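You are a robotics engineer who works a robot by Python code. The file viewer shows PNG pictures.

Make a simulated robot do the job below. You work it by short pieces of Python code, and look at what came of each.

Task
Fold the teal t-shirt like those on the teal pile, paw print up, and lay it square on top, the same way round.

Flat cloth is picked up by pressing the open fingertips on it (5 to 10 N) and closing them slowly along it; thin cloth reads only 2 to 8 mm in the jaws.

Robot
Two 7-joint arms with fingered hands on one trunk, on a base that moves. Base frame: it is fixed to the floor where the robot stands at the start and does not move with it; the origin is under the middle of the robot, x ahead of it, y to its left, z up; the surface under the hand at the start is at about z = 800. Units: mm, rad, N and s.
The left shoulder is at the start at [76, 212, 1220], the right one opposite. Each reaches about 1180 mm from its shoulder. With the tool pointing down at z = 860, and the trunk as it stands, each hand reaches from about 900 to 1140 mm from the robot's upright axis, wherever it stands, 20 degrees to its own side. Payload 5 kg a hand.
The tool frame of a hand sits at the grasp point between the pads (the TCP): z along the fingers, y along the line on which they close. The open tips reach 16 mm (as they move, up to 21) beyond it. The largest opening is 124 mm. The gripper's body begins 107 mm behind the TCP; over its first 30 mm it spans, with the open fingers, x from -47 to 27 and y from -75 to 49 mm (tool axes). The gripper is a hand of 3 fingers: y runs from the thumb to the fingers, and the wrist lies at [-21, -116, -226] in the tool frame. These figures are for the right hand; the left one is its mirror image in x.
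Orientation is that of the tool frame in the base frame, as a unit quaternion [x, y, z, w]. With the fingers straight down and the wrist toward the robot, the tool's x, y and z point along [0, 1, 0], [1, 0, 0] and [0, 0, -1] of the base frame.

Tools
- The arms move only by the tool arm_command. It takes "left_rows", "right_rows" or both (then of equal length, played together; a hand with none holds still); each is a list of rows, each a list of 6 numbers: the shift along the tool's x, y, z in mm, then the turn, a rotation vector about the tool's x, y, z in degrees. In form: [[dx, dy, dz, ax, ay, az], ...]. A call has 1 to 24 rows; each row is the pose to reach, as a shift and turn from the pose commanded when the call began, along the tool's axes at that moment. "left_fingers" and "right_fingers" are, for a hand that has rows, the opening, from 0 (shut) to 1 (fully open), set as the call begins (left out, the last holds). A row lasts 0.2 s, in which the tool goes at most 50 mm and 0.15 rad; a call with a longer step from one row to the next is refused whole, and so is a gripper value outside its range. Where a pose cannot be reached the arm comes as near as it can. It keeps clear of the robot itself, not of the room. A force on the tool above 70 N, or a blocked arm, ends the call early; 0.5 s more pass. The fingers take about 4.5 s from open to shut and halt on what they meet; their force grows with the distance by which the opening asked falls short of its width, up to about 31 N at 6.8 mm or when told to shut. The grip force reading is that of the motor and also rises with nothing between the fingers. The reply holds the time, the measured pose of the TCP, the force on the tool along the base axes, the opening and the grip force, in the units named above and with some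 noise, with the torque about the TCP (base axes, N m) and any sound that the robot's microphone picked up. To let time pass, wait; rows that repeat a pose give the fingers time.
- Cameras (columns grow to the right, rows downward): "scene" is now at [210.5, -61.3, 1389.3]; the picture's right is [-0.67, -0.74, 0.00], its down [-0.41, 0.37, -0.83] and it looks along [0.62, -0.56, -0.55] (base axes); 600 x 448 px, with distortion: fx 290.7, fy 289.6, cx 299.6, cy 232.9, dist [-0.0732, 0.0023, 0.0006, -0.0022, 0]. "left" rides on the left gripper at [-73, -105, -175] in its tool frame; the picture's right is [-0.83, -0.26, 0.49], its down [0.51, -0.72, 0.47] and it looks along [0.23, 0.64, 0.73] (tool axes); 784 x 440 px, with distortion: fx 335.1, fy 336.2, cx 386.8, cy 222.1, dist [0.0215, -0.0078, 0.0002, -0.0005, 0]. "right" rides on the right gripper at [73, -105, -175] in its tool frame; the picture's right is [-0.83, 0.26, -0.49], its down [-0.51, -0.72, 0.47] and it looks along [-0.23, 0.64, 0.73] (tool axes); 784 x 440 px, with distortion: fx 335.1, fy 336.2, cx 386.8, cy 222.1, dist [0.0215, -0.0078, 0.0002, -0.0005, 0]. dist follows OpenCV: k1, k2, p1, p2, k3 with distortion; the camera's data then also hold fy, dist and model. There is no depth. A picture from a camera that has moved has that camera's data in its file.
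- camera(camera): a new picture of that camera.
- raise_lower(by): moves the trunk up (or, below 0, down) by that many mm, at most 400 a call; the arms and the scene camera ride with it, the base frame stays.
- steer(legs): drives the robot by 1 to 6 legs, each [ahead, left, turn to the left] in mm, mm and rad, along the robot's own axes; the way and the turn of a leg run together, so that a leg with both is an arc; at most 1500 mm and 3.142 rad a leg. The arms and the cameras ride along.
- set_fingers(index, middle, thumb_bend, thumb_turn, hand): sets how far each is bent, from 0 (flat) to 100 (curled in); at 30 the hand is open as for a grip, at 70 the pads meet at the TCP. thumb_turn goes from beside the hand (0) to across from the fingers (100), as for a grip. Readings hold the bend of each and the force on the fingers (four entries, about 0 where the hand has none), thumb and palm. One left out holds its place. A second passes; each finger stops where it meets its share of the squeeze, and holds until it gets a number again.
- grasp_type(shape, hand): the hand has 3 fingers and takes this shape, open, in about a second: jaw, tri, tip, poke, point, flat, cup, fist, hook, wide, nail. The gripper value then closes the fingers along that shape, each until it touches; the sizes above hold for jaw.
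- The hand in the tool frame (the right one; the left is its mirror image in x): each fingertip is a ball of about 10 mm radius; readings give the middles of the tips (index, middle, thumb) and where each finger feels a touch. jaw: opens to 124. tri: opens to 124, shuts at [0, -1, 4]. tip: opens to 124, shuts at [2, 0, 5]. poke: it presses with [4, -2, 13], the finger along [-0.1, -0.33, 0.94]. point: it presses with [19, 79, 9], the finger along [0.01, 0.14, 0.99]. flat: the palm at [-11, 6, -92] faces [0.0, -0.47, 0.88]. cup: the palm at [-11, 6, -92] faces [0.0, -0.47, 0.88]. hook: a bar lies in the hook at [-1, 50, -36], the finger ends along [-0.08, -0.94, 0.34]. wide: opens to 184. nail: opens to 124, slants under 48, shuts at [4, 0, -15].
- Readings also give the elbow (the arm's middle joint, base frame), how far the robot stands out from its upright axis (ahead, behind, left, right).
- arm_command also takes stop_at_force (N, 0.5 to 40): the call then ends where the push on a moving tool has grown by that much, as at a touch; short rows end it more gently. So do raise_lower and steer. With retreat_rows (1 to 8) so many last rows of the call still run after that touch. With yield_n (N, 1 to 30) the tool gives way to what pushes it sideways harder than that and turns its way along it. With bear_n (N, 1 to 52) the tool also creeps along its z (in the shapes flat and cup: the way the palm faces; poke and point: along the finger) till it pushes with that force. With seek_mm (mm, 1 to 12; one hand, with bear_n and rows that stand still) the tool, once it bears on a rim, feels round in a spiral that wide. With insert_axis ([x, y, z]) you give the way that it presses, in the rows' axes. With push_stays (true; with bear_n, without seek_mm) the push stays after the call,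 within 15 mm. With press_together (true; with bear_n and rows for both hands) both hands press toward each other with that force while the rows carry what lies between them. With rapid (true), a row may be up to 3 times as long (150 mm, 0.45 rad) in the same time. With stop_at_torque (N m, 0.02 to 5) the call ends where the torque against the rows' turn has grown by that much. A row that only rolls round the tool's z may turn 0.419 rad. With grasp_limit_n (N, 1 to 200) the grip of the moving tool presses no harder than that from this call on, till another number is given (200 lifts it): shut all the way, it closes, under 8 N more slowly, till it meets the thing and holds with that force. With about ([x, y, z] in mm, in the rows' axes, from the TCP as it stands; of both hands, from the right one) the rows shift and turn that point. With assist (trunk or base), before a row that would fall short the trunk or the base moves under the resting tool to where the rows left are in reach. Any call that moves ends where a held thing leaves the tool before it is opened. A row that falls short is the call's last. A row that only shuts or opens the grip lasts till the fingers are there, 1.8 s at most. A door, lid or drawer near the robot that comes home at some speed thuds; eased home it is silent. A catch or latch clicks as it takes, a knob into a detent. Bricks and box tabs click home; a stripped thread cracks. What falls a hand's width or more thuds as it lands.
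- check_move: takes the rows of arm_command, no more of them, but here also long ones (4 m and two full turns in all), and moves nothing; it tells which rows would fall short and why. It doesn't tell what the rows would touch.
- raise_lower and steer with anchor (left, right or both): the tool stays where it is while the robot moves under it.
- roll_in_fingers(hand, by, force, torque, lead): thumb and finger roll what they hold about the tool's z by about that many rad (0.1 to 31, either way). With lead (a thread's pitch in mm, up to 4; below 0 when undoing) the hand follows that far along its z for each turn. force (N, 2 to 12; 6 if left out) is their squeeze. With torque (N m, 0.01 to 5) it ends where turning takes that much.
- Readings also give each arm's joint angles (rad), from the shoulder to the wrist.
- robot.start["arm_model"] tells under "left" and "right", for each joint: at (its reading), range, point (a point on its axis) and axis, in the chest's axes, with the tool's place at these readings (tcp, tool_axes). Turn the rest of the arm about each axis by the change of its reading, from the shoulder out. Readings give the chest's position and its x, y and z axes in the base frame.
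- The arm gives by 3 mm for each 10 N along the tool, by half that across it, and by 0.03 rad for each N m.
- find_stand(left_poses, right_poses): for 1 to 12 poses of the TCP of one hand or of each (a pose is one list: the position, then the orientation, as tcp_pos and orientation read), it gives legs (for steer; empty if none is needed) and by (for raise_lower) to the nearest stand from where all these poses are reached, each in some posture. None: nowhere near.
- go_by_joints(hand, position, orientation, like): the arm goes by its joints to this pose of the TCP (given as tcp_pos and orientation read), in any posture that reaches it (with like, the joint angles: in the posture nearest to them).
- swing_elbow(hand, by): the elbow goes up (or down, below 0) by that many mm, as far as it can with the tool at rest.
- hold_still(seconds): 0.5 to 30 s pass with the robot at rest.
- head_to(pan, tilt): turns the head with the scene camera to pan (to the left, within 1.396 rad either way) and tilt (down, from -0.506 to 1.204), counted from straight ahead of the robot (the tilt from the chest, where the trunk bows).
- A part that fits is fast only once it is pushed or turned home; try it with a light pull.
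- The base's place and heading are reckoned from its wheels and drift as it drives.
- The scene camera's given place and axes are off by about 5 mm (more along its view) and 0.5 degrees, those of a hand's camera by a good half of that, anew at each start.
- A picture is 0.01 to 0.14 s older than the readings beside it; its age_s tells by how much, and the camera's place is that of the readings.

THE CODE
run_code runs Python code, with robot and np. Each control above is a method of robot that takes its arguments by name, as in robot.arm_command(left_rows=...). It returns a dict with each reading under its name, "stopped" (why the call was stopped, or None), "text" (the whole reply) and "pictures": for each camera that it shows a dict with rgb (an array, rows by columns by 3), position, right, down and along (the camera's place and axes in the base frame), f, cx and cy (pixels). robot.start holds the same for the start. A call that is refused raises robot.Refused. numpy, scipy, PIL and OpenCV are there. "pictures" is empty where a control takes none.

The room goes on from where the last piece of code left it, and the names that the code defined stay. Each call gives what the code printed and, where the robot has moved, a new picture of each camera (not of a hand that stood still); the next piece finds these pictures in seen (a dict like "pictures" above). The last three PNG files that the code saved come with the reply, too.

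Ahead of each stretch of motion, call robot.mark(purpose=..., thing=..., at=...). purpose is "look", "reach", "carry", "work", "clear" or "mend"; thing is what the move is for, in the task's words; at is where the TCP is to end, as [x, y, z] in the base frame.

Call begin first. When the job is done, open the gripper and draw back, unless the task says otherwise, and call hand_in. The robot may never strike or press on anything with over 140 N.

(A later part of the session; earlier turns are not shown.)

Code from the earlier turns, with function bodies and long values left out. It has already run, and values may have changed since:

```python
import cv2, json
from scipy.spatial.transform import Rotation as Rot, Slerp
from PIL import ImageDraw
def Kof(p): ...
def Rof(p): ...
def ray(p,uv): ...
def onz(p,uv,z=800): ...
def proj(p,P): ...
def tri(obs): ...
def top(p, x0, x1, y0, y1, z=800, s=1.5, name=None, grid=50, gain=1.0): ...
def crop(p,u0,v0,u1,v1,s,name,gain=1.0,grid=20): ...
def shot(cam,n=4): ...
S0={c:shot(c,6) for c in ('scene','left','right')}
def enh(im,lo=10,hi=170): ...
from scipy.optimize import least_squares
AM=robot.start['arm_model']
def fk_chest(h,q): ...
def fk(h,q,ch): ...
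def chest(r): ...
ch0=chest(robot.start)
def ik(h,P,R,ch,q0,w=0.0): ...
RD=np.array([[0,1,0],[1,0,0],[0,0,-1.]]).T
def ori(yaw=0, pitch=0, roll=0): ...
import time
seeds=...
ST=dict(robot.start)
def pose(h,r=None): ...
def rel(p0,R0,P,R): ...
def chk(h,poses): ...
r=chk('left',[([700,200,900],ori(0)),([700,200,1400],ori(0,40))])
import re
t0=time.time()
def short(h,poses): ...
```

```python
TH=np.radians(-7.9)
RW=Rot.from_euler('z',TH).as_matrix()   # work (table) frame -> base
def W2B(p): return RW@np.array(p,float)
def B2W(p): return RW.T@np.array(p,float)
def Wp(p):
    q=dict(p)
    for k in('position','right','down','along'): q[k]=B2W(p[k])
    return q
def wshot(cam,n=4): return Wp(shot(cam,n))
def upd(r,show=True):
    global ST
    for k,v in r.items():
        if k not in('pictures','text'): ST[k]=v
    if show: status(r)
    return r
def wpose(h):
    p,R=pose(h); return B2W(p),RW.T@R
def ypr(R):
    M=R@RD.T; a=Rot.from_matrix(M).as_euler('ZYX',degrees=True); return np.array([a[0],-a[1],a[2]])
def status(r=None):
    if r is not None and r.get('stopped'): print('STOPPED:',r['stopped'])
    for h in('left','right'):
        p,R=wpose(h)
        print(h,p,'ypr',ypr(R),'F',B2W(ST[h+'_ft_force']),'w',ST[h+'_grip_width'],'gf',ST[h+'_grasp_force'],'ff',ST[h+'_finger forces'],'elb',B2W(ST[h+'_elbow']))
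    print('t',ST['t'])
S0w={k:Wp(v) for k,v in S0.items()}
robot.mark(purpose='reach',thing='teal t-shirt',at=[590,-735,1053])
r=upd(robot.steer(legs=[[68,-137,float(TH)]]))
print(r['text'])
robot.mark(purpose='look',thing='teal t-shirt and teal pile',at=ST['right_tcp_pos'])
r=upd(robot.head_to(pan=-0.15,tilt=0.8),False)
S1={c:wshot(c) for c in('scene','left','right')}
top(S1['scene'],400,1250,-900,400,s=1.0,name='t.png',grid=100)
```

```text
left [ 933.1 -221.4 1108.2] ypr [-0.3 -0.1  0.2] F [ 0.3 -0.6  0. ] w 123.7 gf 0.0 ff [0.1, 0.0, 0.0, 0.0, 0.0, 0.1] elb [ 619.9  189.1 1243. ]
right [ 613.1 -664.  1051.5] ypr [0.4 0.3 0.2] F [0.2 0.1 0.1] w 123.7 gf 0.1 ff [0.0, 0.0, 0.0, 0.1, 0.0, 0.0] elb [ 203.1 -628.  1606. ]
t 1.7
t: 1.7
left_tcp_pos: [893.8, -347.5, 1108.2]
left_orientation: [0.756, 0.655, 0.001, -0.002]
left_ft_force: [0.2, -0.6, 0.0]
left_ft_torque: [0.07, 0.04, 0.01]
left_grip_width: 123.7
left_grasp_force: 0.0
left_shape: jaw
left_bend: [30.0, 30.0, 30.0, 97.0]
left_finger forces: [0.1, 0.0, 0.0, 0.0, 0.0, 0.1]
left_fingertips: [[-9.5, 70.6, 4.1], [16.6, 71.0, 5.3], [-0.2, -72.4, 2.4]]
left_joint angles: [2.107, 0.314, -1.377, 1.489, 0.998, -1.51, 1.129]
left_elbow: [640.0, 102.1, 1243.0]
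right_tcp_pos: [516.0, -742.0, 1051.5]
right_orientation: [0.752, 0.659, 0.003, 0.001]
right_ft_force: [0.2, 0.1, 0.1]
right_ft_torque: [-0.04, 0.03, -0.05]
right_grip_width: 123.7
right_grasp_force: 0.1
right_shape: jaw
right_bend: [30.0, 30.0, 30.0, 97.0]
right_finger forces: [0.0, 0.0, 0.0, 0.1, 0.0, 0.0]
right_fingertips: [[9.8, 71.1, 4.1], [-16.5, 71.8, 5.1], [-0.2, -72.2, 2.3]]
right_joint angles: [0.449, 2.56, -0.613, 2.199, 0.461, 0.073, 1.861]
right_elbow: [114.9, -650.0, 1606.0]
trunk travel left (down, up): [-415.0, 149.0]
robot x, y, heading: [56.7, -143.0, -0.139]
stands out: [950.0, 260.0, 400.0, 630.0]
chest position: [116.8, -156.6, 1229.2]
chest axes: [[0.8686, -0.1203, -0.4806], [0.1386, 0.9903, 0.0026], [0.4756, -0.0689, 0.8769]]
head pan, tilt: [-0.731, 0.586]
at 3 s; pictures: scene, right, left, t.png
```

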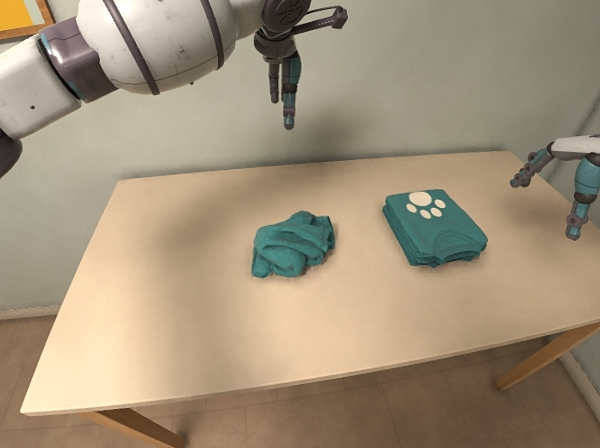

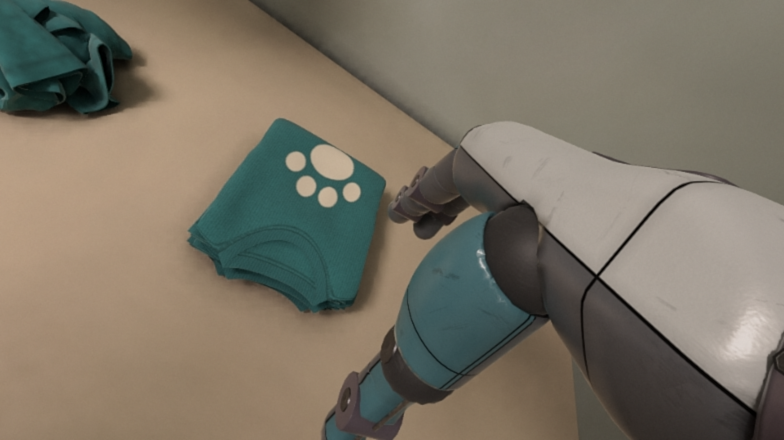

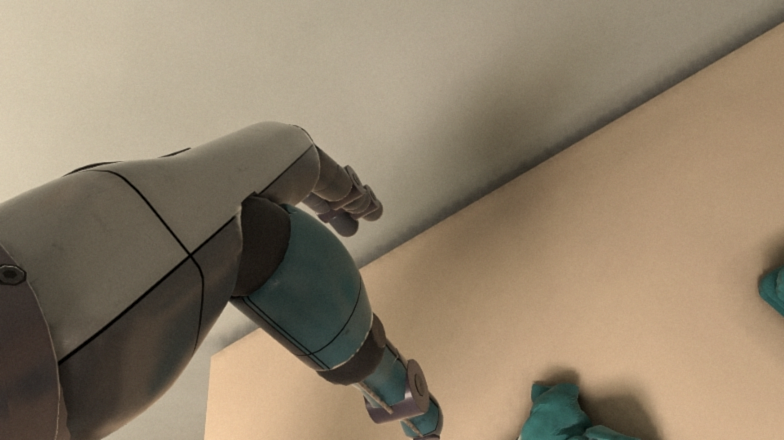

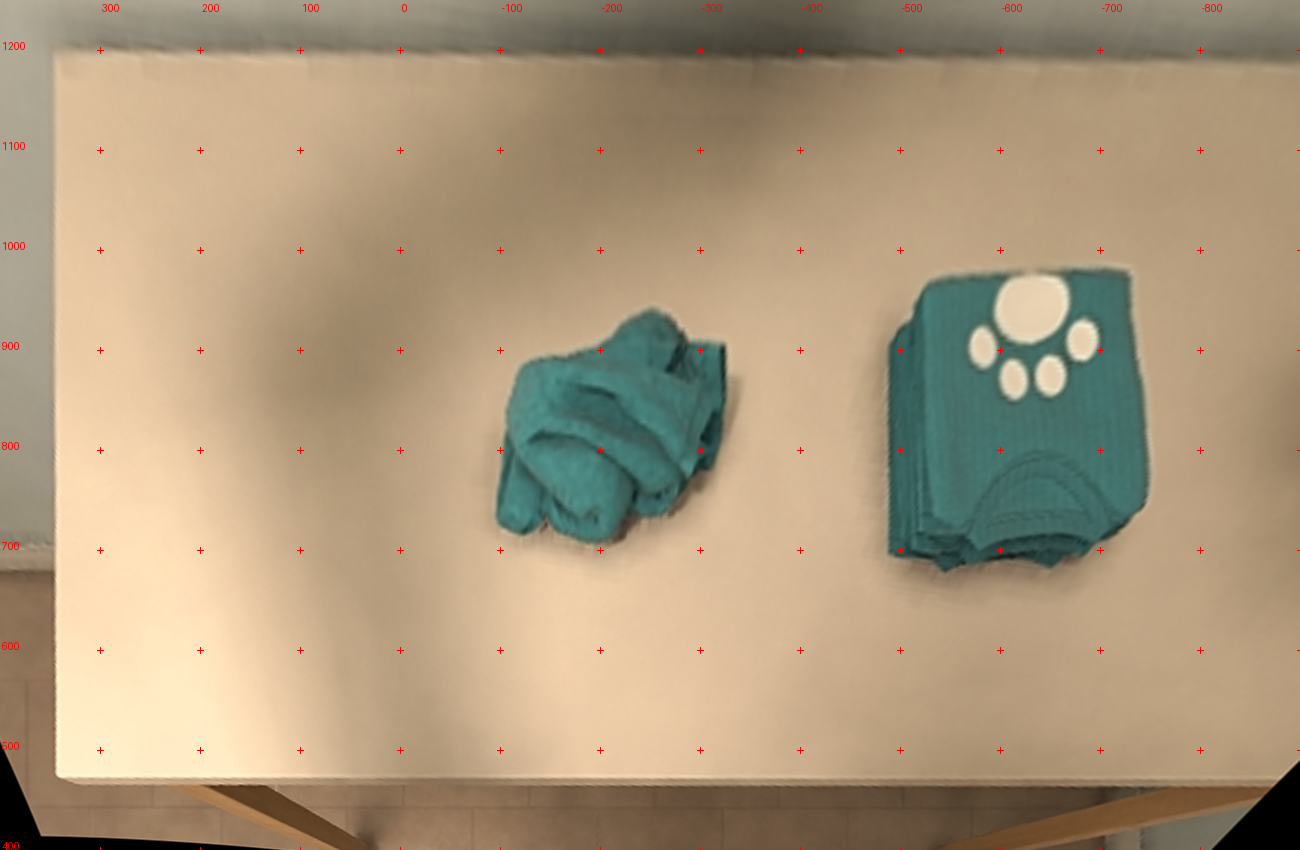

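```python
def blobs(p,box,th=None):
    u0,v0,u1,v1=box; a=p['rgb'][v0:v1,u0:u1].astype(int)
    m=(a[...,0]>a[...,1]-5).astype(np.uint8)
    n,l,st,c=cv2.connectedComponentsWithStats(m)
    return [(round(c[i][0]+u0,1),round(c[i][1]+v0,1),st[i][4]) for i in range(1,n) if 12<st[i][4]<3000]
bs=blobs(S1['scene'],(385,185,490,260)); br=blobs(S1['right'],(260,120,380,230)); print(bs,br)
a=sorted([b for b in bs if b[2]<130]); b=sorted([b for b in br if b[2]<500])
for x,y in zip(a,b): print(tri([(S1['scene'],x[:2]),(S1['right'],y[:2])]))
enh(top(S1['right'],630,980,-770,-430,z=850,s=3.5,grid=50),0,150).save('t.png')
enh(crop(S1['right'],0,0,170,130,7,None),0,130).save('r.png')
enh(crop(S1['scene'],240,200,350,290,10,None),10,170).save('s.png')
```

```text
[(np.float64(455.1), np.float64(203.1), np.int32(2214)), (np.float64(439.6), np.float64(203.4), np.int32(58)), (np.float64(411.0), np.float64(207.7), np.int32(51)), (np.float64(435.6), np.float64(211.6), np.int32(58)), (np.float64(424.8), np.float64(213.6), np.int32(54)), (np.float64(392.1), np.float64(245.1), np.int32(490))] [(np.float64(264.4), np.float64(126.7), np.int32(158)), (np.float64(295.4), np.float64(161.0), np.int32(304)), (np.float64(305.7), np.float64(185.8), np.int32(315)), (np.float64(351.2), np.float64(191.7), np.int32(255)), (np.float64(327.3), np.float64(196.7), np.int32(298)), (np.float64(377.6), np.float64(220.4), np.int32(78))]
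(array([ 799.4, -502.4,  912.3]), [10.30584119007925, 10.305841190079388])
(array([ 803.3, -550.4,  883.9]), [11.296392025992935, 11.296392025992958])
(array([ 790.8, -576.9,  884.1]), [0.34692469727569125, 0.3469246972754989])
(array([ 812.7, -606.2,  877.3]), [9.828013442481382, 9.828013442481227])
at 3 s; pictures: t.png, r.png, s.png
```

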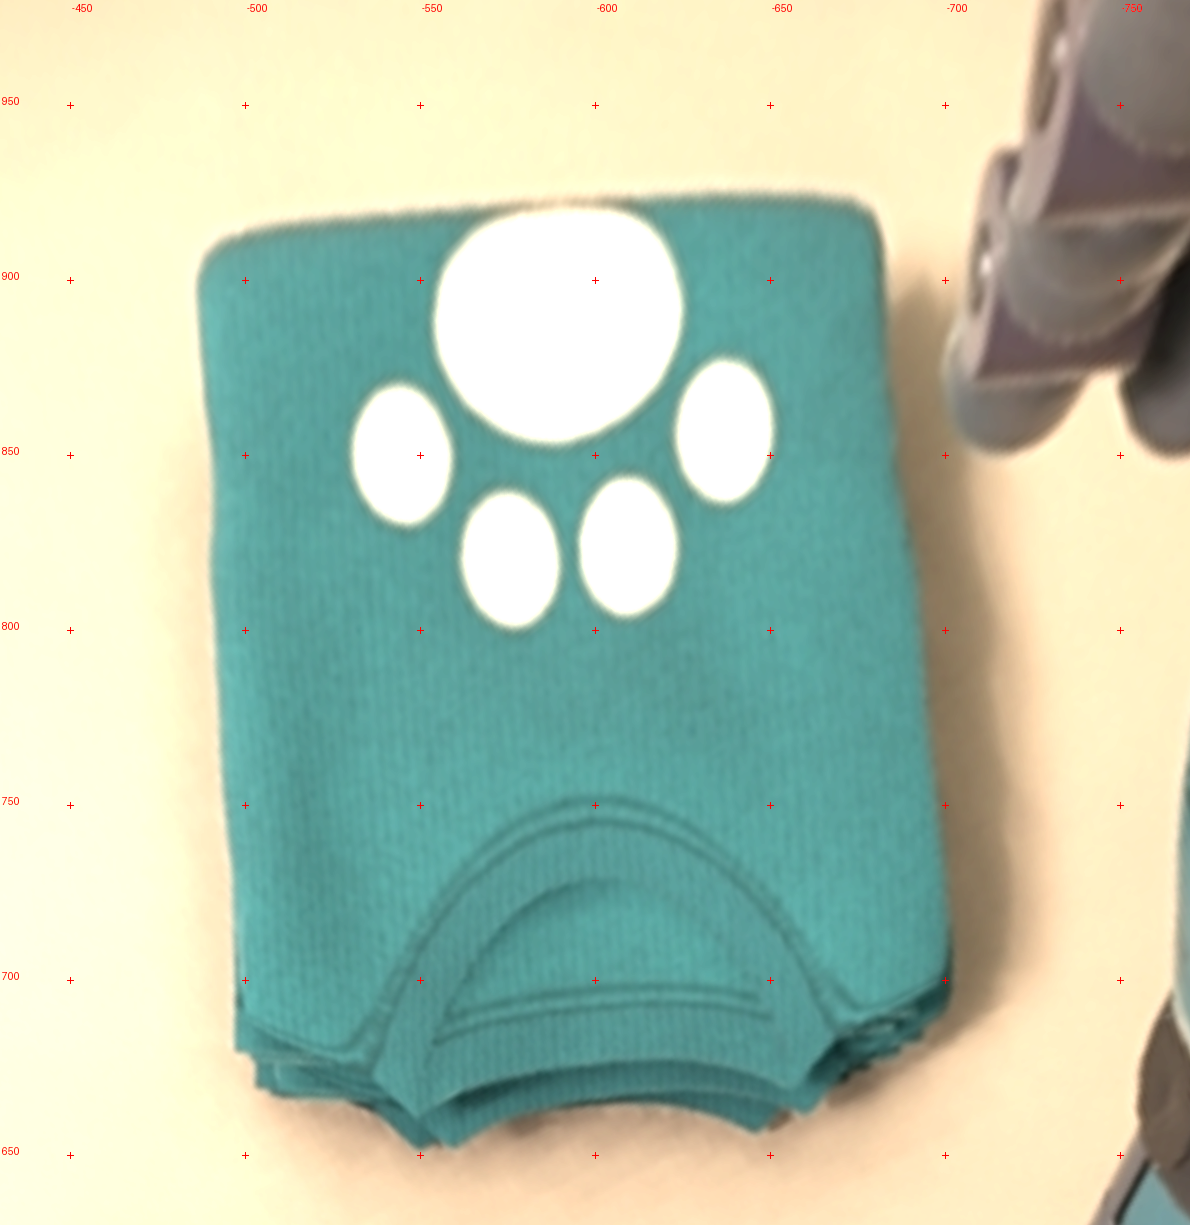

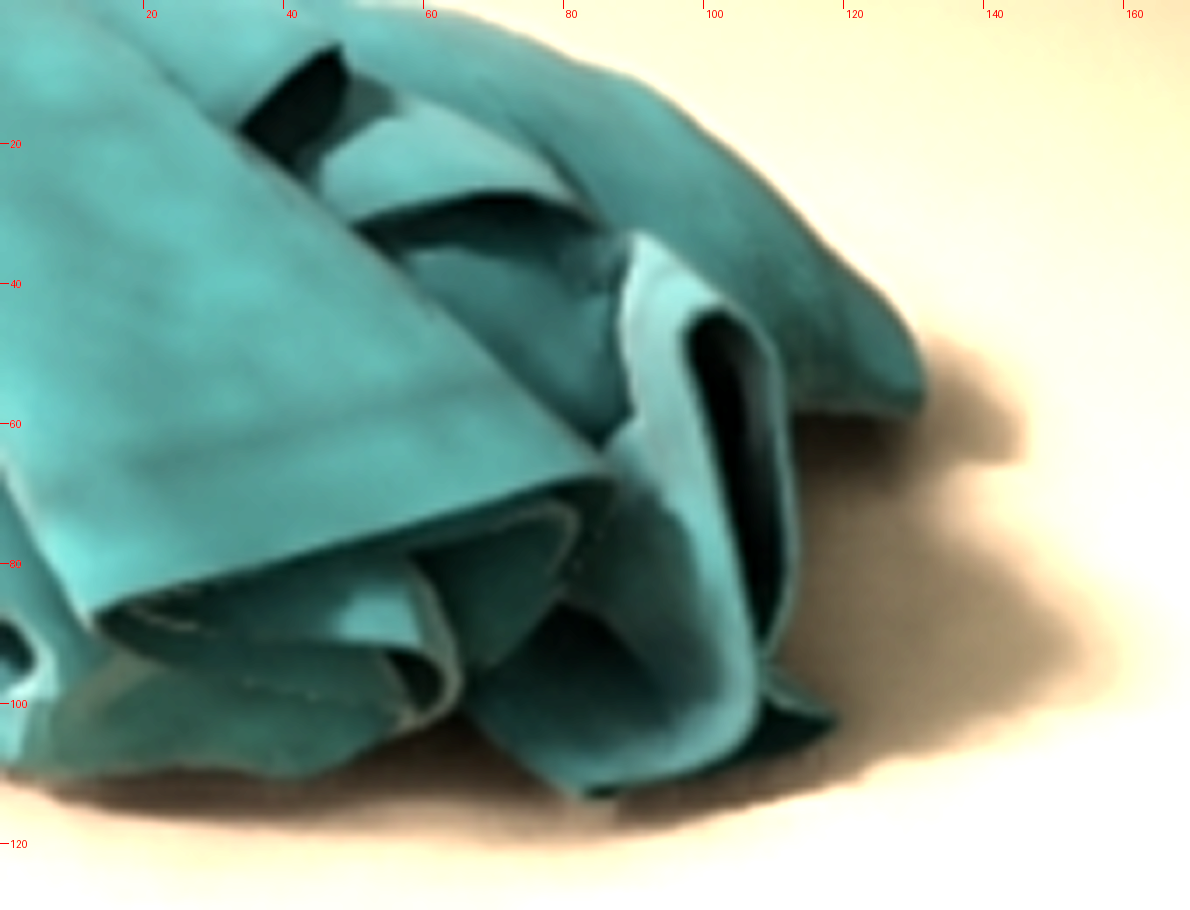

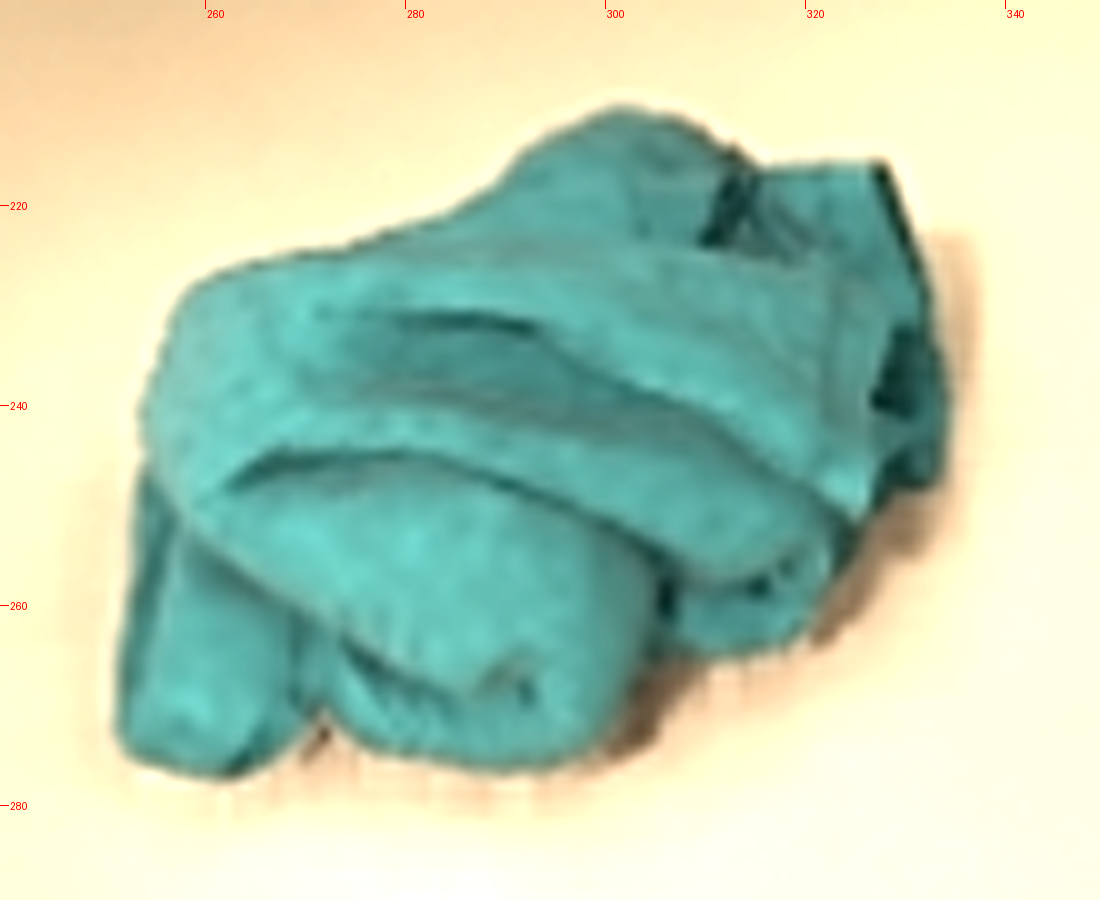

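```python
for x,y in zip([(411.0,207.7),(424.8,213.6),(435.6,211.6),(439.6,203.4)],[(295.4,161.0),(305.7,185.8),(327.3,196.7),(351.2,191.7)]): print(tri([(S1['scene'],x),(S1['right'],y)]))
print('hem')
print(tri([(S0w['right'],(245.5,191.5)),(S1['right'],(12.5,88)),(S1['scene'],(325.5,250))]))
print(tri([(S0w['right'],(290,170)),(S1['right'],(85,67.5))]))
print(tri([(S0w['right'],(268,121)),(S1['right'],(47,6))]))
print(tri([(S0w['right'],(304,152)),(S1['right'],(101,43)),(S1['scene'],(327,216))]))
print(tri([(S0w['right'],(276,203)),(S1['right'],(83,113))]))
for k in S1: print(k,S1[k]['position'],S1[k]['along']*100)
```

```text
(array([ 849.7, -544.8,  849.9]), [0.23387654545908798, 0.23387654545914666])
(array([ 823.8, -575.5,  846.2]), [0.8902646149313108, 0.8902646149312743])
(array([ 826.7, -609.4,  846.8]), [0.7692121800656405, 0.7692121800658043])
(array([ 857.5, -637. ,  848.5]), [0.10736976850795155, 0.10736976850813412])
hem
(array([ 732.7, -279.8,  848.1]), [4.271249368038596, 2.633699389892668, 4.329119869883383])
(array([ 788.1, -306.5,  865.7]), [0.41467258075655467, 0.41467258075634605])
(array([ 818.7, -244.1,  884.2]), [0.5376148647011514, 0.5376148647009708])
(array([ 822.3, -300.4,  876.2]), [3.6501623131304846, 1.8444372890951237, 2.190236145008937])
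(array([ 765.1, -315.3,  817.2]), [0.06937332190020924, 0.06937332190015132])
scene [ 301.7 -148.2 1370.5] [ 68.8 -10.6 -71.8]
left [ 826.2 -290.8 1283.2] [ 64.3  22.8 -73.1]
right [ 506.  -588.3 1228. ] [ 64.6 -22.9 -72.8]
at 3 s; pictures: none, as the robot has not moved
```

```python
from scipy.interpolate import PchipInterpolator
def dense(start,wps,n=200):
    Ps=np.array([start[0]]+[np.array(w[0],float) for w in wps]); Rs=Rot.from_matrix(np.array([start[1]]+[w[1] for w in wps]))
    d=[max(np.linalg.norm(Ps[i+1]-Ps[i]),330*(Rs[i].inv()*Rs[i+1]).magnitude(),1e-3) for i in range(len(wps))]
    s=np.r_[0,np.cumsum(d)]
    return Ps,Rs,s
def prof(n,ramp=2):
    v=np.array([min(1,(i+1)/(ramp+1),(n-i)/(ramp+1)) for i in range(n)]); return np.cumsum(v)/v.sum()
def plan(paths,step=42,n=None,sync=False,ramp=2,lim=(49,0.147)):
    D={h:dense(wpose(h),w) for h,w in paths.items()}
    if sync:
        d=np.max([np.diff(D[h][2]) for h in D],0); s=np.r_[0,np.cumsum(d)]
        D={h:(D[h][0],D[h][1],s) for h in D}
    L=max(D[h][2][-1] for h in D)
    n=n or max(1,int(np.ceil(L/step))+ (ramp if L>step else 0))
    while True:
        out={};ok=True
        for h,(Ps,Rs,s) in D.items():
            t=np.clip(prof(n,ramp)*s[-1],0,s[-1])
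            P=PchipInterpolator(s,Ps)(t); R=Slerp(s,Rs)(t)
            out[h]=list(zip(P,R.as_matrix()))
            PP=np.vstack([Ps[:1],P]); RR=Rot.concatenate([Rs[:1],R])
            if np.linalg.norm(np.diff(PP,axis=0),axis=1).max()>lim[0] or (RR[:-1].inv()*RR[1:]).magnitude().max()>lim[1]: ok=False
        if ok: return out
        n+=1
def rowsof(h,poses,base=None):
    p0,R0=base or wpose(h); return [rel(p0,R0,P,R) for P,R in poses]
def check(paths,**kw):
    pl=plan(paths,**kw); n=len(next(iter(pl.values()))); idx=np.unique(np.linspace(0,n-1,min(n,24)).round().astype(int))
    t=robot.check_move(**{h+'_rows':rowsof(h,[pl[h][i] for i in idx]) for h in pl})['text']
    t='\n'.join(l for l in t.split('\n') if 'fingertips' not in l)
    print(n,'rows:',t); return t.startswith('every')
def run(pl,fingers=None,show=True,**kw):
    n=len(next(iter(pl.values()))); k=int(np.ceil(n/24)); cuts=np.linspace(0,n,k+1).round().astype(int)
    base={h:wpose(h) for h in pl}
    for a,b in zip(cuts[:-1],cuts[1:]):
        args={h+'_rows':rowsof(h,pl[h][a:b],base[h]) for h in pl}
        if fingers and a==0:
            for h,f in fingers.items(): args[h+'_fingers']=f
        r=upd(robot.arm_command(**args,**kw),False)
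        base={h:pl[h][b-1] for h in pl}
        if r['stopped']: break
    if show: status(r)
    return r
def go(paths,fingers=None,step=42,n=None,sync=False,ramp=2,show=True,force=False,**kw):
    ok=check(paths,step=step,n=n,sync=sync,ramp=ramp)
    if not ok and not force: raise RuntimeError('not in reach')
    return run(plan(paths,step=step,n=n,sync=sync,ramp=ramp),fingers,show,**kw)
def mark(purpose,thing,at): robot.mark(purpose=purpose,thing=thing,at=[round(float(x),1) for x in W2B(at)])
mark('reach','teal t-shirt',[715,-410,930])
r=go({'right':[([715,-410,930],ori(65))],'left':[([900,-100,1060],ori(-25)),([840,10,960],ori(-75))]},fingers={'right':0.5,'left':0.5})
S2={c:wshot(c) for c in('scene','left','right')}
```

```text
13 rows: every row is in reach
left [840.4  10.5 961. ] ypr [-74.9  -0.1   0.2] F [-0.4 -0.2 -0.2] w 62.0 gf 0.1 ff [0.1, 0.0, 0.0, 0.0, 0.0, 0.0] elb [ 490.6  407.4 1135.2]
right [ 714.8 -410.   931.1] ypr [64.8 -0.1  0.2] F [0.2 0.1 0.5] w 63.5 gf 0.1 ff [0.0, 0.0, 0.0, 0.0, 0.0, 0.1] elb [ 416.3 -648.8 1485.1]
t 6.4
at 6 s; pictures: scene, right, left
```

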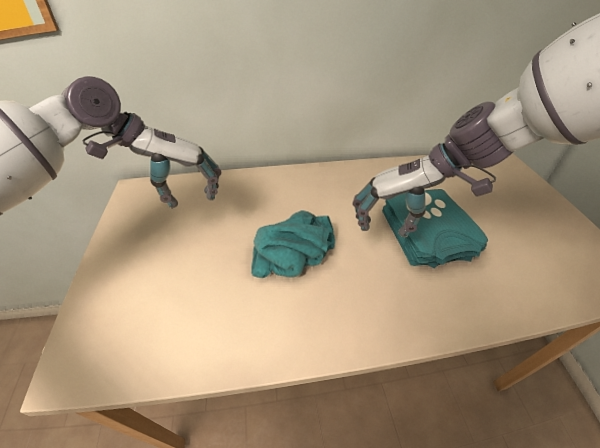

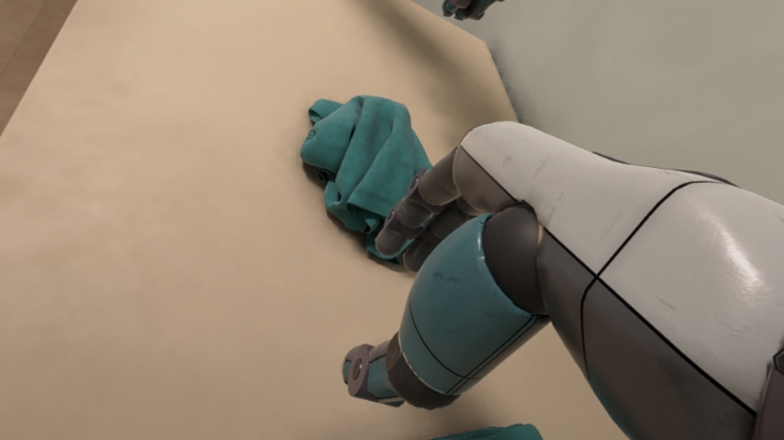

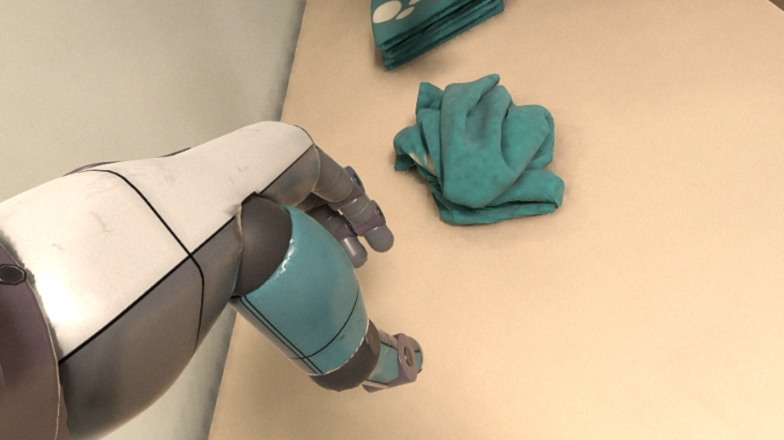

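```python
enh(crop(S2['right'],285,85,455,275,6,None),0,150).save('r.png')
enh(crop(S2['left'],380,60,580,240,6,None),0,180).save('l.png')
print(ST['left_fingertips'],ST['right_fingertips'])
```

```text
[[-7.9, 40.5, 5.0], [15.2, 40.2, 4.4], [0.1, -40.5, 4.8]] [[7.2, 41.7, 5.0], [-15.0, 40.7, 5.3], [-0.6, -41.7, 4.4]]
at 6 s; pictures: r.png, l.png
```

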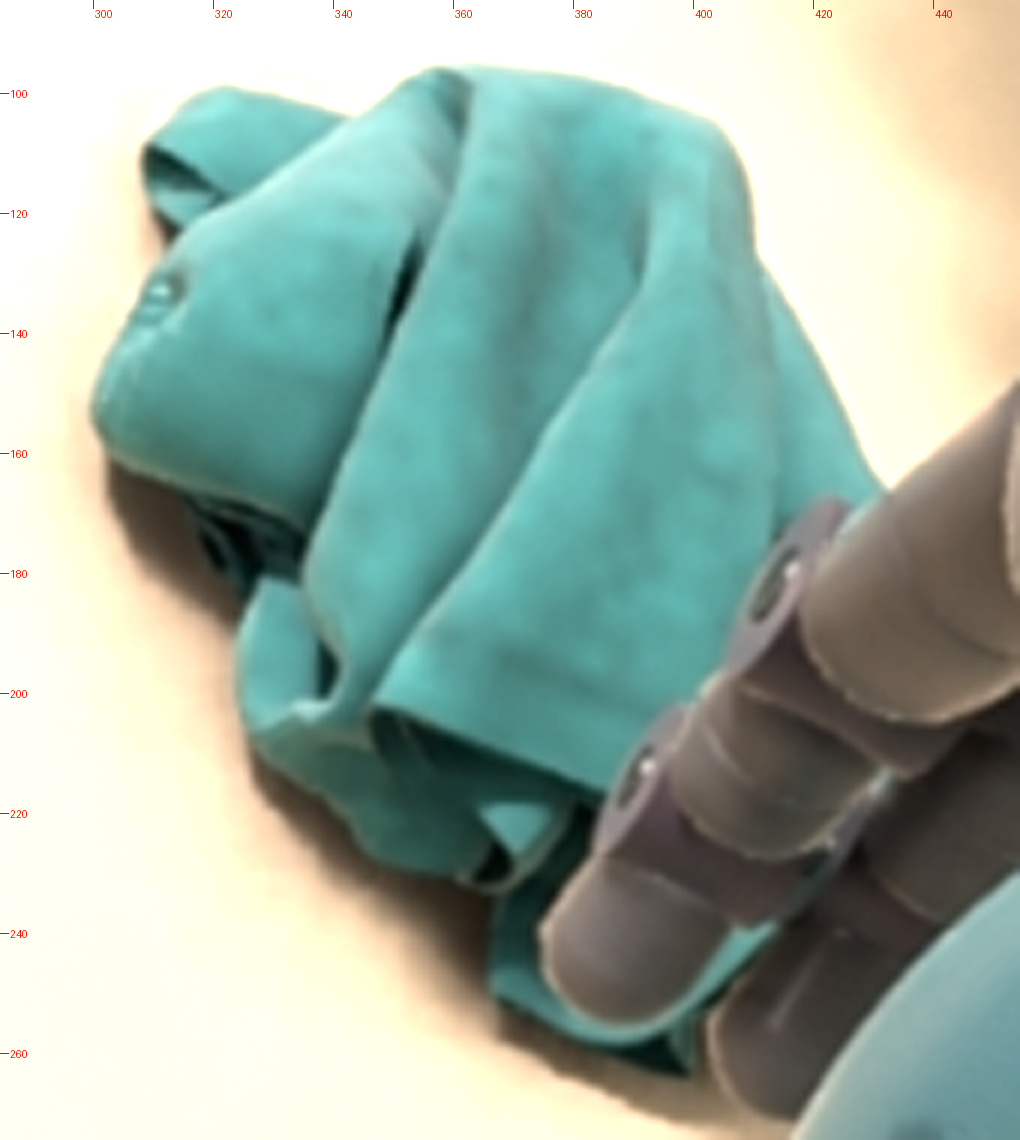

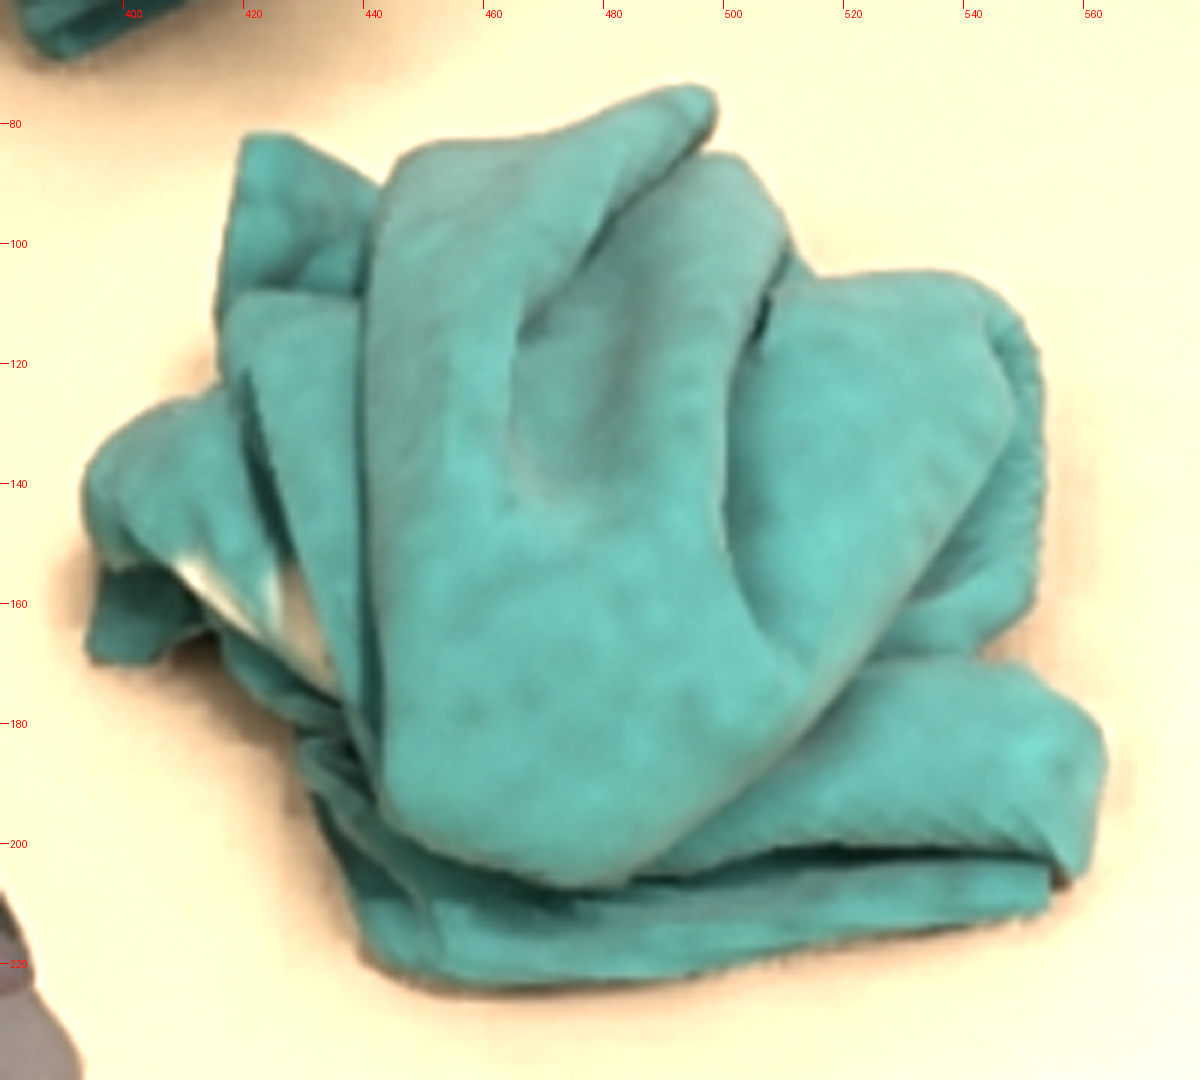

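```python
print('far corner',tri([(S1['right'],(118,102)),(S2['right'],(399.5,263))]), onz(S1['right'],(118,102),803),onz(S2['right'],(399.5,263),803))
print('bottom bend',tri([(S1['right'],(83,113)),(S2['right'],(367,250)),(S0w['right'],(276,203))]))
print('loop',tri([(S1['right'],(58,104)),(S2['right'],(365,232))]))
print('tip',tri([(S1['right'],(12.5,88)),(S2['right'],(346.5,202)),(S2['left'],(496,76))]))
print('standing loop',tri([(S1['right'],(101,43)),(S2['left'],(423,82)),(S1['scene'],(327.5,216))]))
print('sleeve?',tri([(S1['right'],(47,6)),(S2['left'],(419,109))]))
print('far flap',onz(S2['left'],(395,169),805),onz(S0w['left'],(735,258),805))
enh(top(S2['left'],660,960,-360,-60,z=850,s=3.5,grid=50),0,180).save('t.png')
```

```text
far corner (array([ 761.9, -363.8,  877. ]), [0.5803445360597972, 0.580344536059638]) [ 815.  -316.6  803. ] [ 813.6 -328.   803. ]
bottom bend (array([ 768.2, -315.6,  811.6]), [3.3784643097692513, 4.6561717231746345, 1.4048743766808895])
loop (array([ 729.7, -333. ,  871.7]), [4.232349210155377, 4.232349210155311])
tip (array([ 731.3, -283.2,  847.2]), [4.4626397551255375, 4.0910857276713495, 2.423662077466692])
standing loop (array([ 819.2, -299.3,  878.4]), [1.1622138870429228, 2.1287442611652994, 1.4546376461219235])
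sleeve? (array([ 823.4, -242. ,  883.4]), [2.406104918517498, 2.4061049185174777])
far flap [ 901.3 -246.1  805. ] [ 900.8 -244.1  805. ]
at 6 s; pictures: t.png
```

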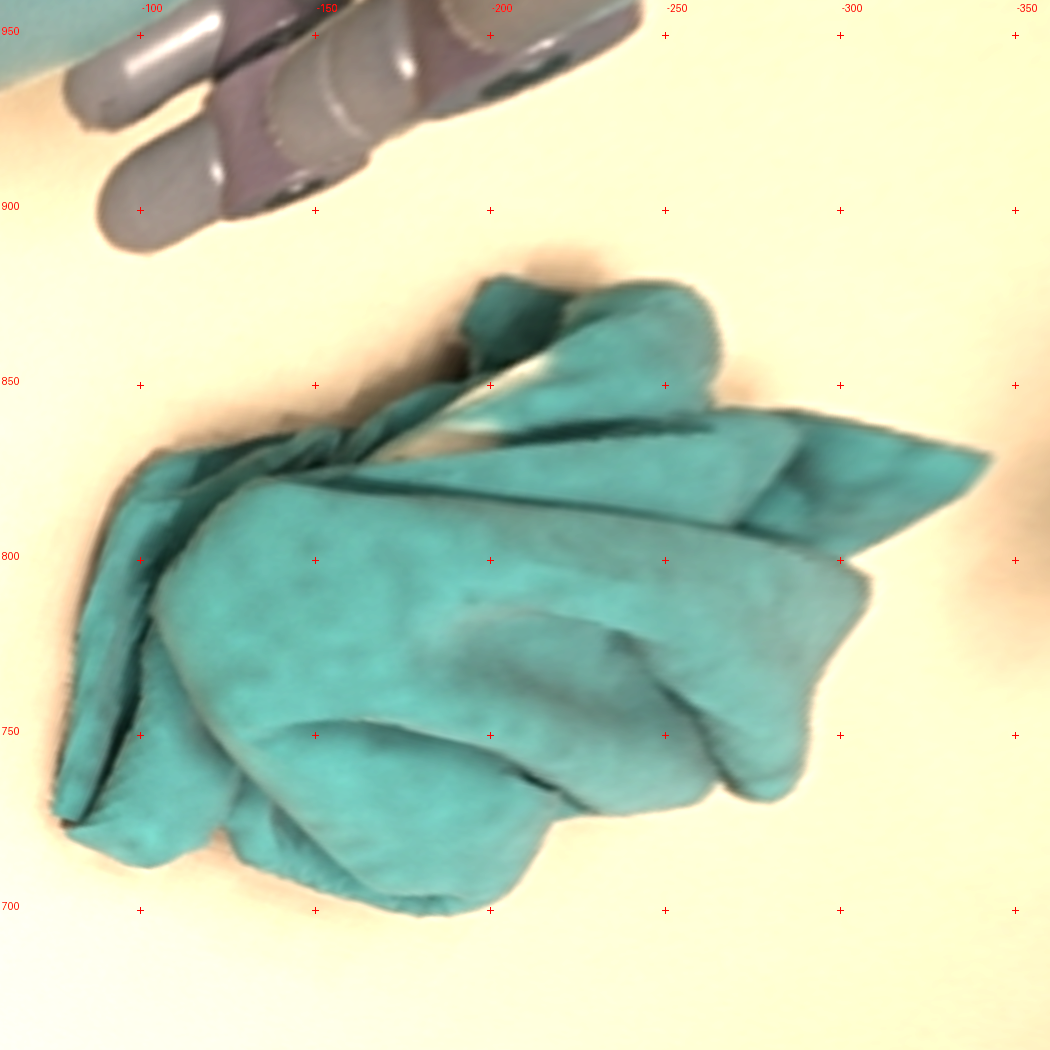

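```python
Rg=ori(5,0,40); G=np.array([821,-294,870.])
mark('reach','teal t-shirt hem',G)
r=go({'right':[(G-55*Rg[:,2],Rg)]},fingers={'right':0.35})
S3={c:wshot(c) for c in('scene','left','right')}
def overlay(p,box,s,pts,name,lo=0,hi=160):
    im=enh(crop(p,*box,s,None),lo,hi); d=ImageDraw.Draw(im)
    for i,uv in enumerate(proj(p,pts)):
        x=(uv[0]-box[0]+.5)*s;y=(uv[1]-box[1]+.5)*s; d.ellipse([x-4,y-4,x+4,y+4],outline=(255,0,0)); d.text((x+6,y-5),str(i),fill=(255,0,0))
    im.save(name)
overlay(S3['right'],(180,130,460,400),4,[G,[819,-299,878],[814,-322,803],[788,-306,866]],'r.png')
```

```text
12 rows: every row is in reach
left [840.2  10.  961. ] ypr [-74.9  -0.1   0.2] F [ 0.3 -0.3  0. ] w 62.0 gf 0.0 ff [0.1, 0.0, 0.0, 0.0, 0.0, 0.0] elb [ 490.6  407.4 1135.2]
right [ 824.5 -329.3  912.4] ypr [ 4.9  0.2 40.3] F [-0.7  1.1 -1.2] w 44.3 gf 0.0 ff [0.0, 0.0, 0.0, 0.1, 0.0, 0.0] elb [ 442.4 -708.7 1343. ]
t 9.4
at 9 s; pictures: scene, right, r.png
```

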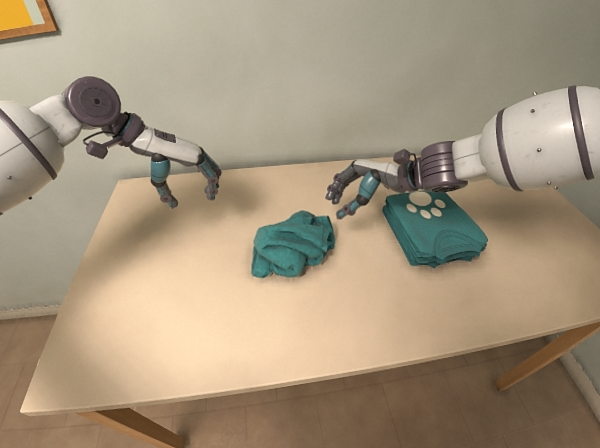

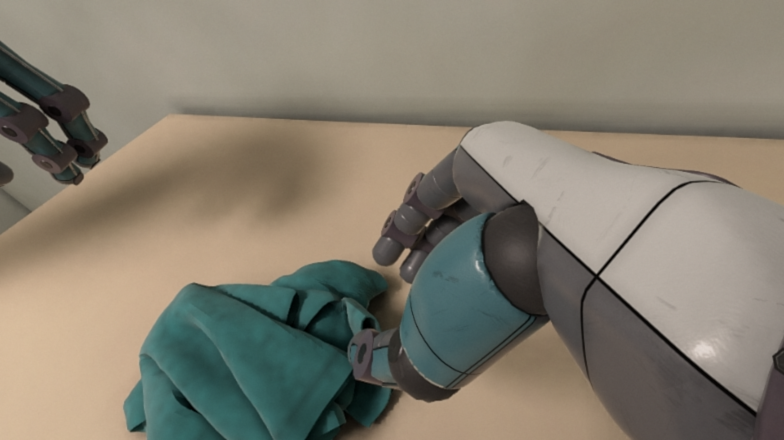

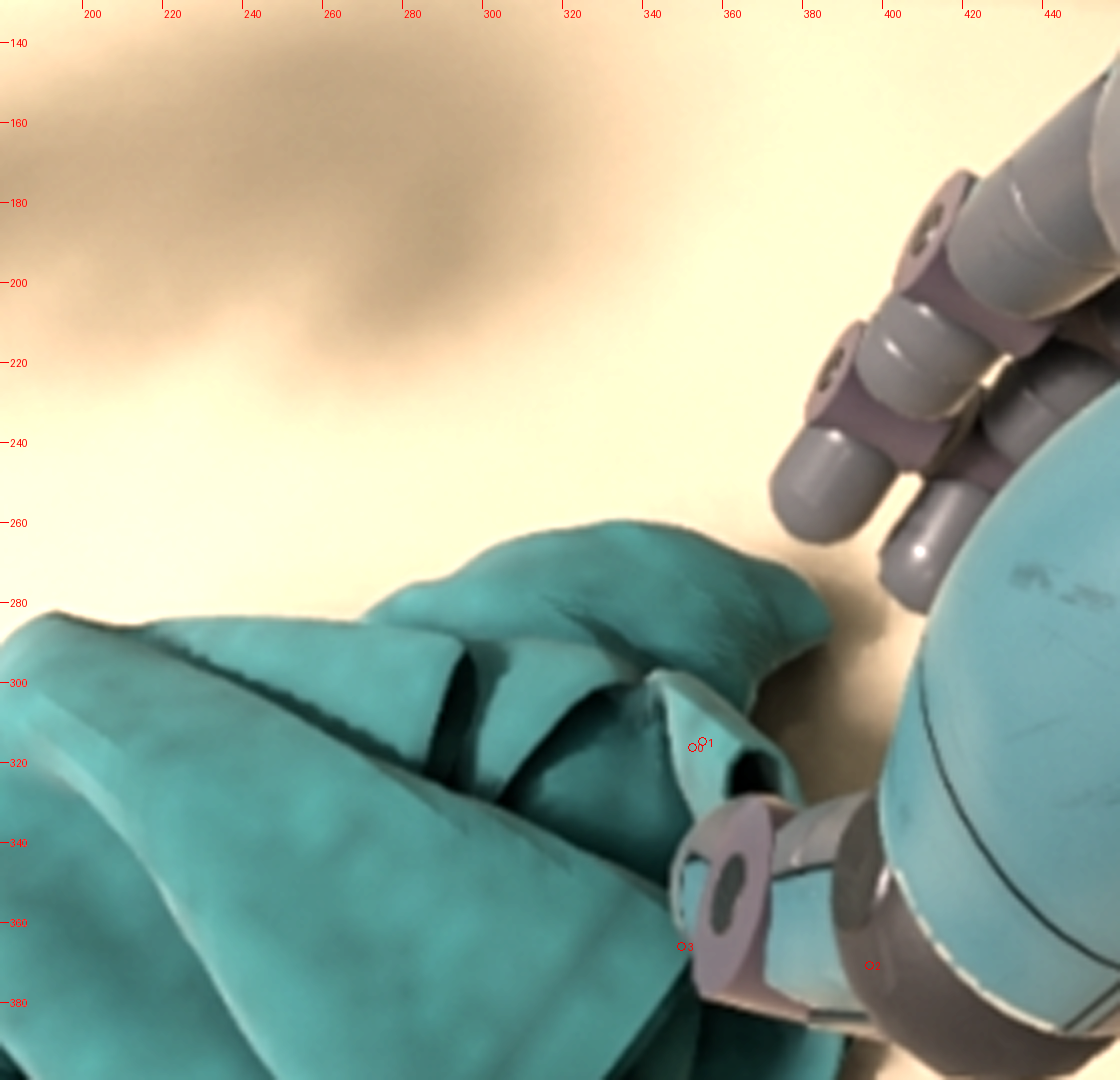

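```python
print('top',tri([(S3['right'],(366,315)),(S1['right'],(101,42)),(S2['left'],(423,82))]))
print('ridge end',tri([(S3['right'],(344,298)),(S1['right'],(90,33))]))
print('flap edge',tri([(S3['right'],(295,292)),(S1['right'],(47,6)),(S2['left'],(419,109))]))
print('valley',tri([(S3['right'],(352,335)),(S1['right'],(89,59))]))
```

```text
top (array([ 820. , -302.8,  877.2]), [3.9831606985686663, 3.678917761964684, 2.8500886056119574])
ridge end (array([ 832.2, -279.5,  870.9]), [1.8063879827405582, 1.8063879827405913])
flap edge (array([ 823.4, -243.6,  882.3]), [2.0007524666343817, 2.8534553949766757, 2.70223805892027])
valley (array([ 813.3, -290.5,  851.7]), [1.5828386915238974, 1.5828386915240689])
at 9 s; pictures: none, as the robot has not moved
```

```python
Rg=ori(-5,0,40); G=np.array([823,-297,868.])
mark('reach','teal t-shirt hem',G)
r=go({'right':[(G,Rg)]},step=20,show=False)
def grip(hs,f=0,n=1,show=True,**kw):
    args={}
    for h in hs: args[h+'_rows']=[[0,0,0,0,0,0]]*n; args[h+'_fingers']=f
    return upd(robot.arm_command(**args,**kw),show)
r=grip(['right'],0)
print(r['text'])
```

```text
5 rows: every row is in reach
left [840.3  10.3 960.8] ypr [-74.9  -0.1   0.2] F [ 0.4 -0.1 -0.5] w 62.0 gf 0.0 ff [0.0, 0.1, 0.0, 0.1, 0.0, 0.0] elb [ 490.6  407.4 1135.2]
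right [ 822.6 -296.9  868.4] ypr [-4.8  0.2 39.7] F [ 0.5  0.2 -1. ] w 0.0 gf 31.5 ff [0.0, 0.0, 0.1, 0.0, 0.0, 0.0] elb [ 430.7 -738.7 1233.1]
t 14.2
t: 14.2
left_tcp_pos: [833.7, -105.3, 960.8]
left_orientation: [0.998, 0.063, 0.002, -0.001]
left_ft_force: [0.4, -0.2, -0.5]
left_mean force: [0.26, -0.26, -0.34]
left_ft_torque: [0.0, 0.07, -0.03]
left_grip_width: 62.0
left_grasp_force: 0.0
left_shape: jaw
left_bend: [50.0, 50.0, 50.0, 100.0]
left_finger forces: [0.0, 0.1, 0.0, 0.1, 0.0, 0.0]
left_fingertips: [[-7.9, 40.5, 5.0], [15.2, 40.2, 4.4], [0.1, -40.5, 4.8]]
left_joint angles: [1.792, 0.833, -1.241, 1.644, 1.733, -1.15, -0.59]
left_elbow: [541.9, 336.1, 1135.2]
right_tcp_pos: [774.0, -407.1, 868.4]
right_orientation: [0.734, 0.588, 0.266, -0.211]
right_ft_force: [0.5, 0.1, -1.0]
right_mean force: [0.14, 0.76, -1.14]
right_ft_torque: [0.06, -0.11, -0.06]
right_grip_width: 0.0
right_grasp_force: 31.5
right_shape: jaw
right_bend: [69.0, 71.0, 70.0, 100.0]
right_finger forces: [0.0, 0.0, 0.1, 0.0, 0.0, 0.0]
right_fingertips: [[6.7, 8.2, 5.5], [-18.4, 2.6, 4.7], [-1.8, -7.2, 3.6]]
right_joint angles: [-0.948, 2.124, 0.983, 1.936, 0.571, -0.321, 1.99]
right_elbow: [325.1, -790.9, 1233.1]
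right joints allow a turn about the tool's z of: [2.793, -6.283]
trunk travel left (down, up): [-415.0, 149.0]
robot x, y, heading: [56.6, -142.5, -0.137]
stands out: [820.0, 270.0, 630.0, 700.0]
chest position: [116.1, -152.9, 1229.1]
chest axes: [[0.8687, -0.1213, -0.4802], [0.1383, 0.9904, 0.0], [0.4756, -0.0664, 0.8772]]
head pan, tilt: [-0.152, 0.801]
at 15 s; pictures: scene, right
```

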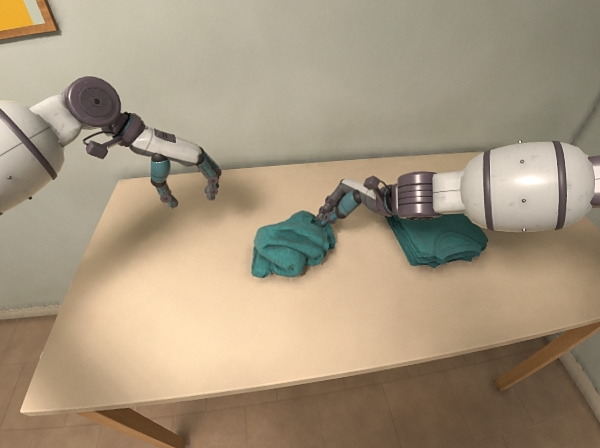

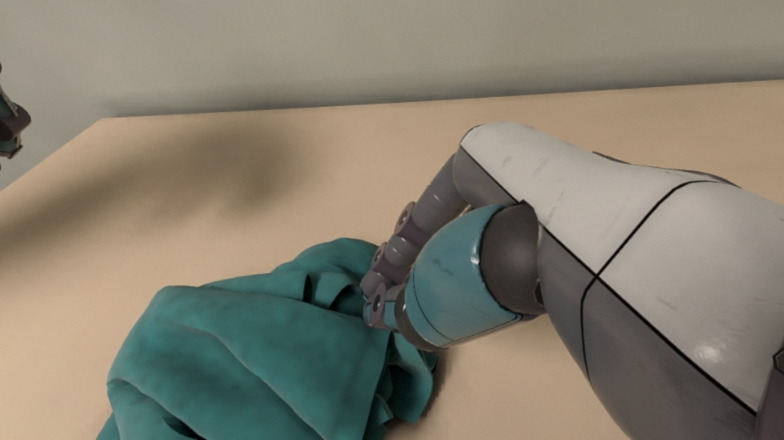

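```python
p=wshot('right'); enh(crop(p,290,220,470,440,5,None),0,130).save('r0.png')
mark('work','teal t-shirt',[823,-290,980])
r=go({'right':[([823,-290,980],ori(5,0,35))]},step=30)
S4={c:wshot(c) for c in('scene','left','right')}
enh(crop(S4['left'],330,0,600,260,4,None),0,180).save('l.png')
```

```text
6 rows: every row is in reach
left [840.1  10.5 960.8] ypr [-74.9  -0.1   0.1] F [ 0.4 -0.1 -0.1] w 62.0 gf 0.0 ff [0.0, 0.0, 0.0, 0.0, 0.1, 0.0] elb [ 490.7  406.2 1135.1]
right [ 823.3 -290.5  979.6] ypr [ 5.1  0.1 35.3] F [-0.3  0.7 -1.3] w 0.0 gf 30.6 ff [0.0, 0.0, 0.1, 0.0, 0.0, 0.1] elb [ 447.7 -665.7 1424.1]
t 21.8
at 23 s; pictures: scene, right, r0.png, l.png
```

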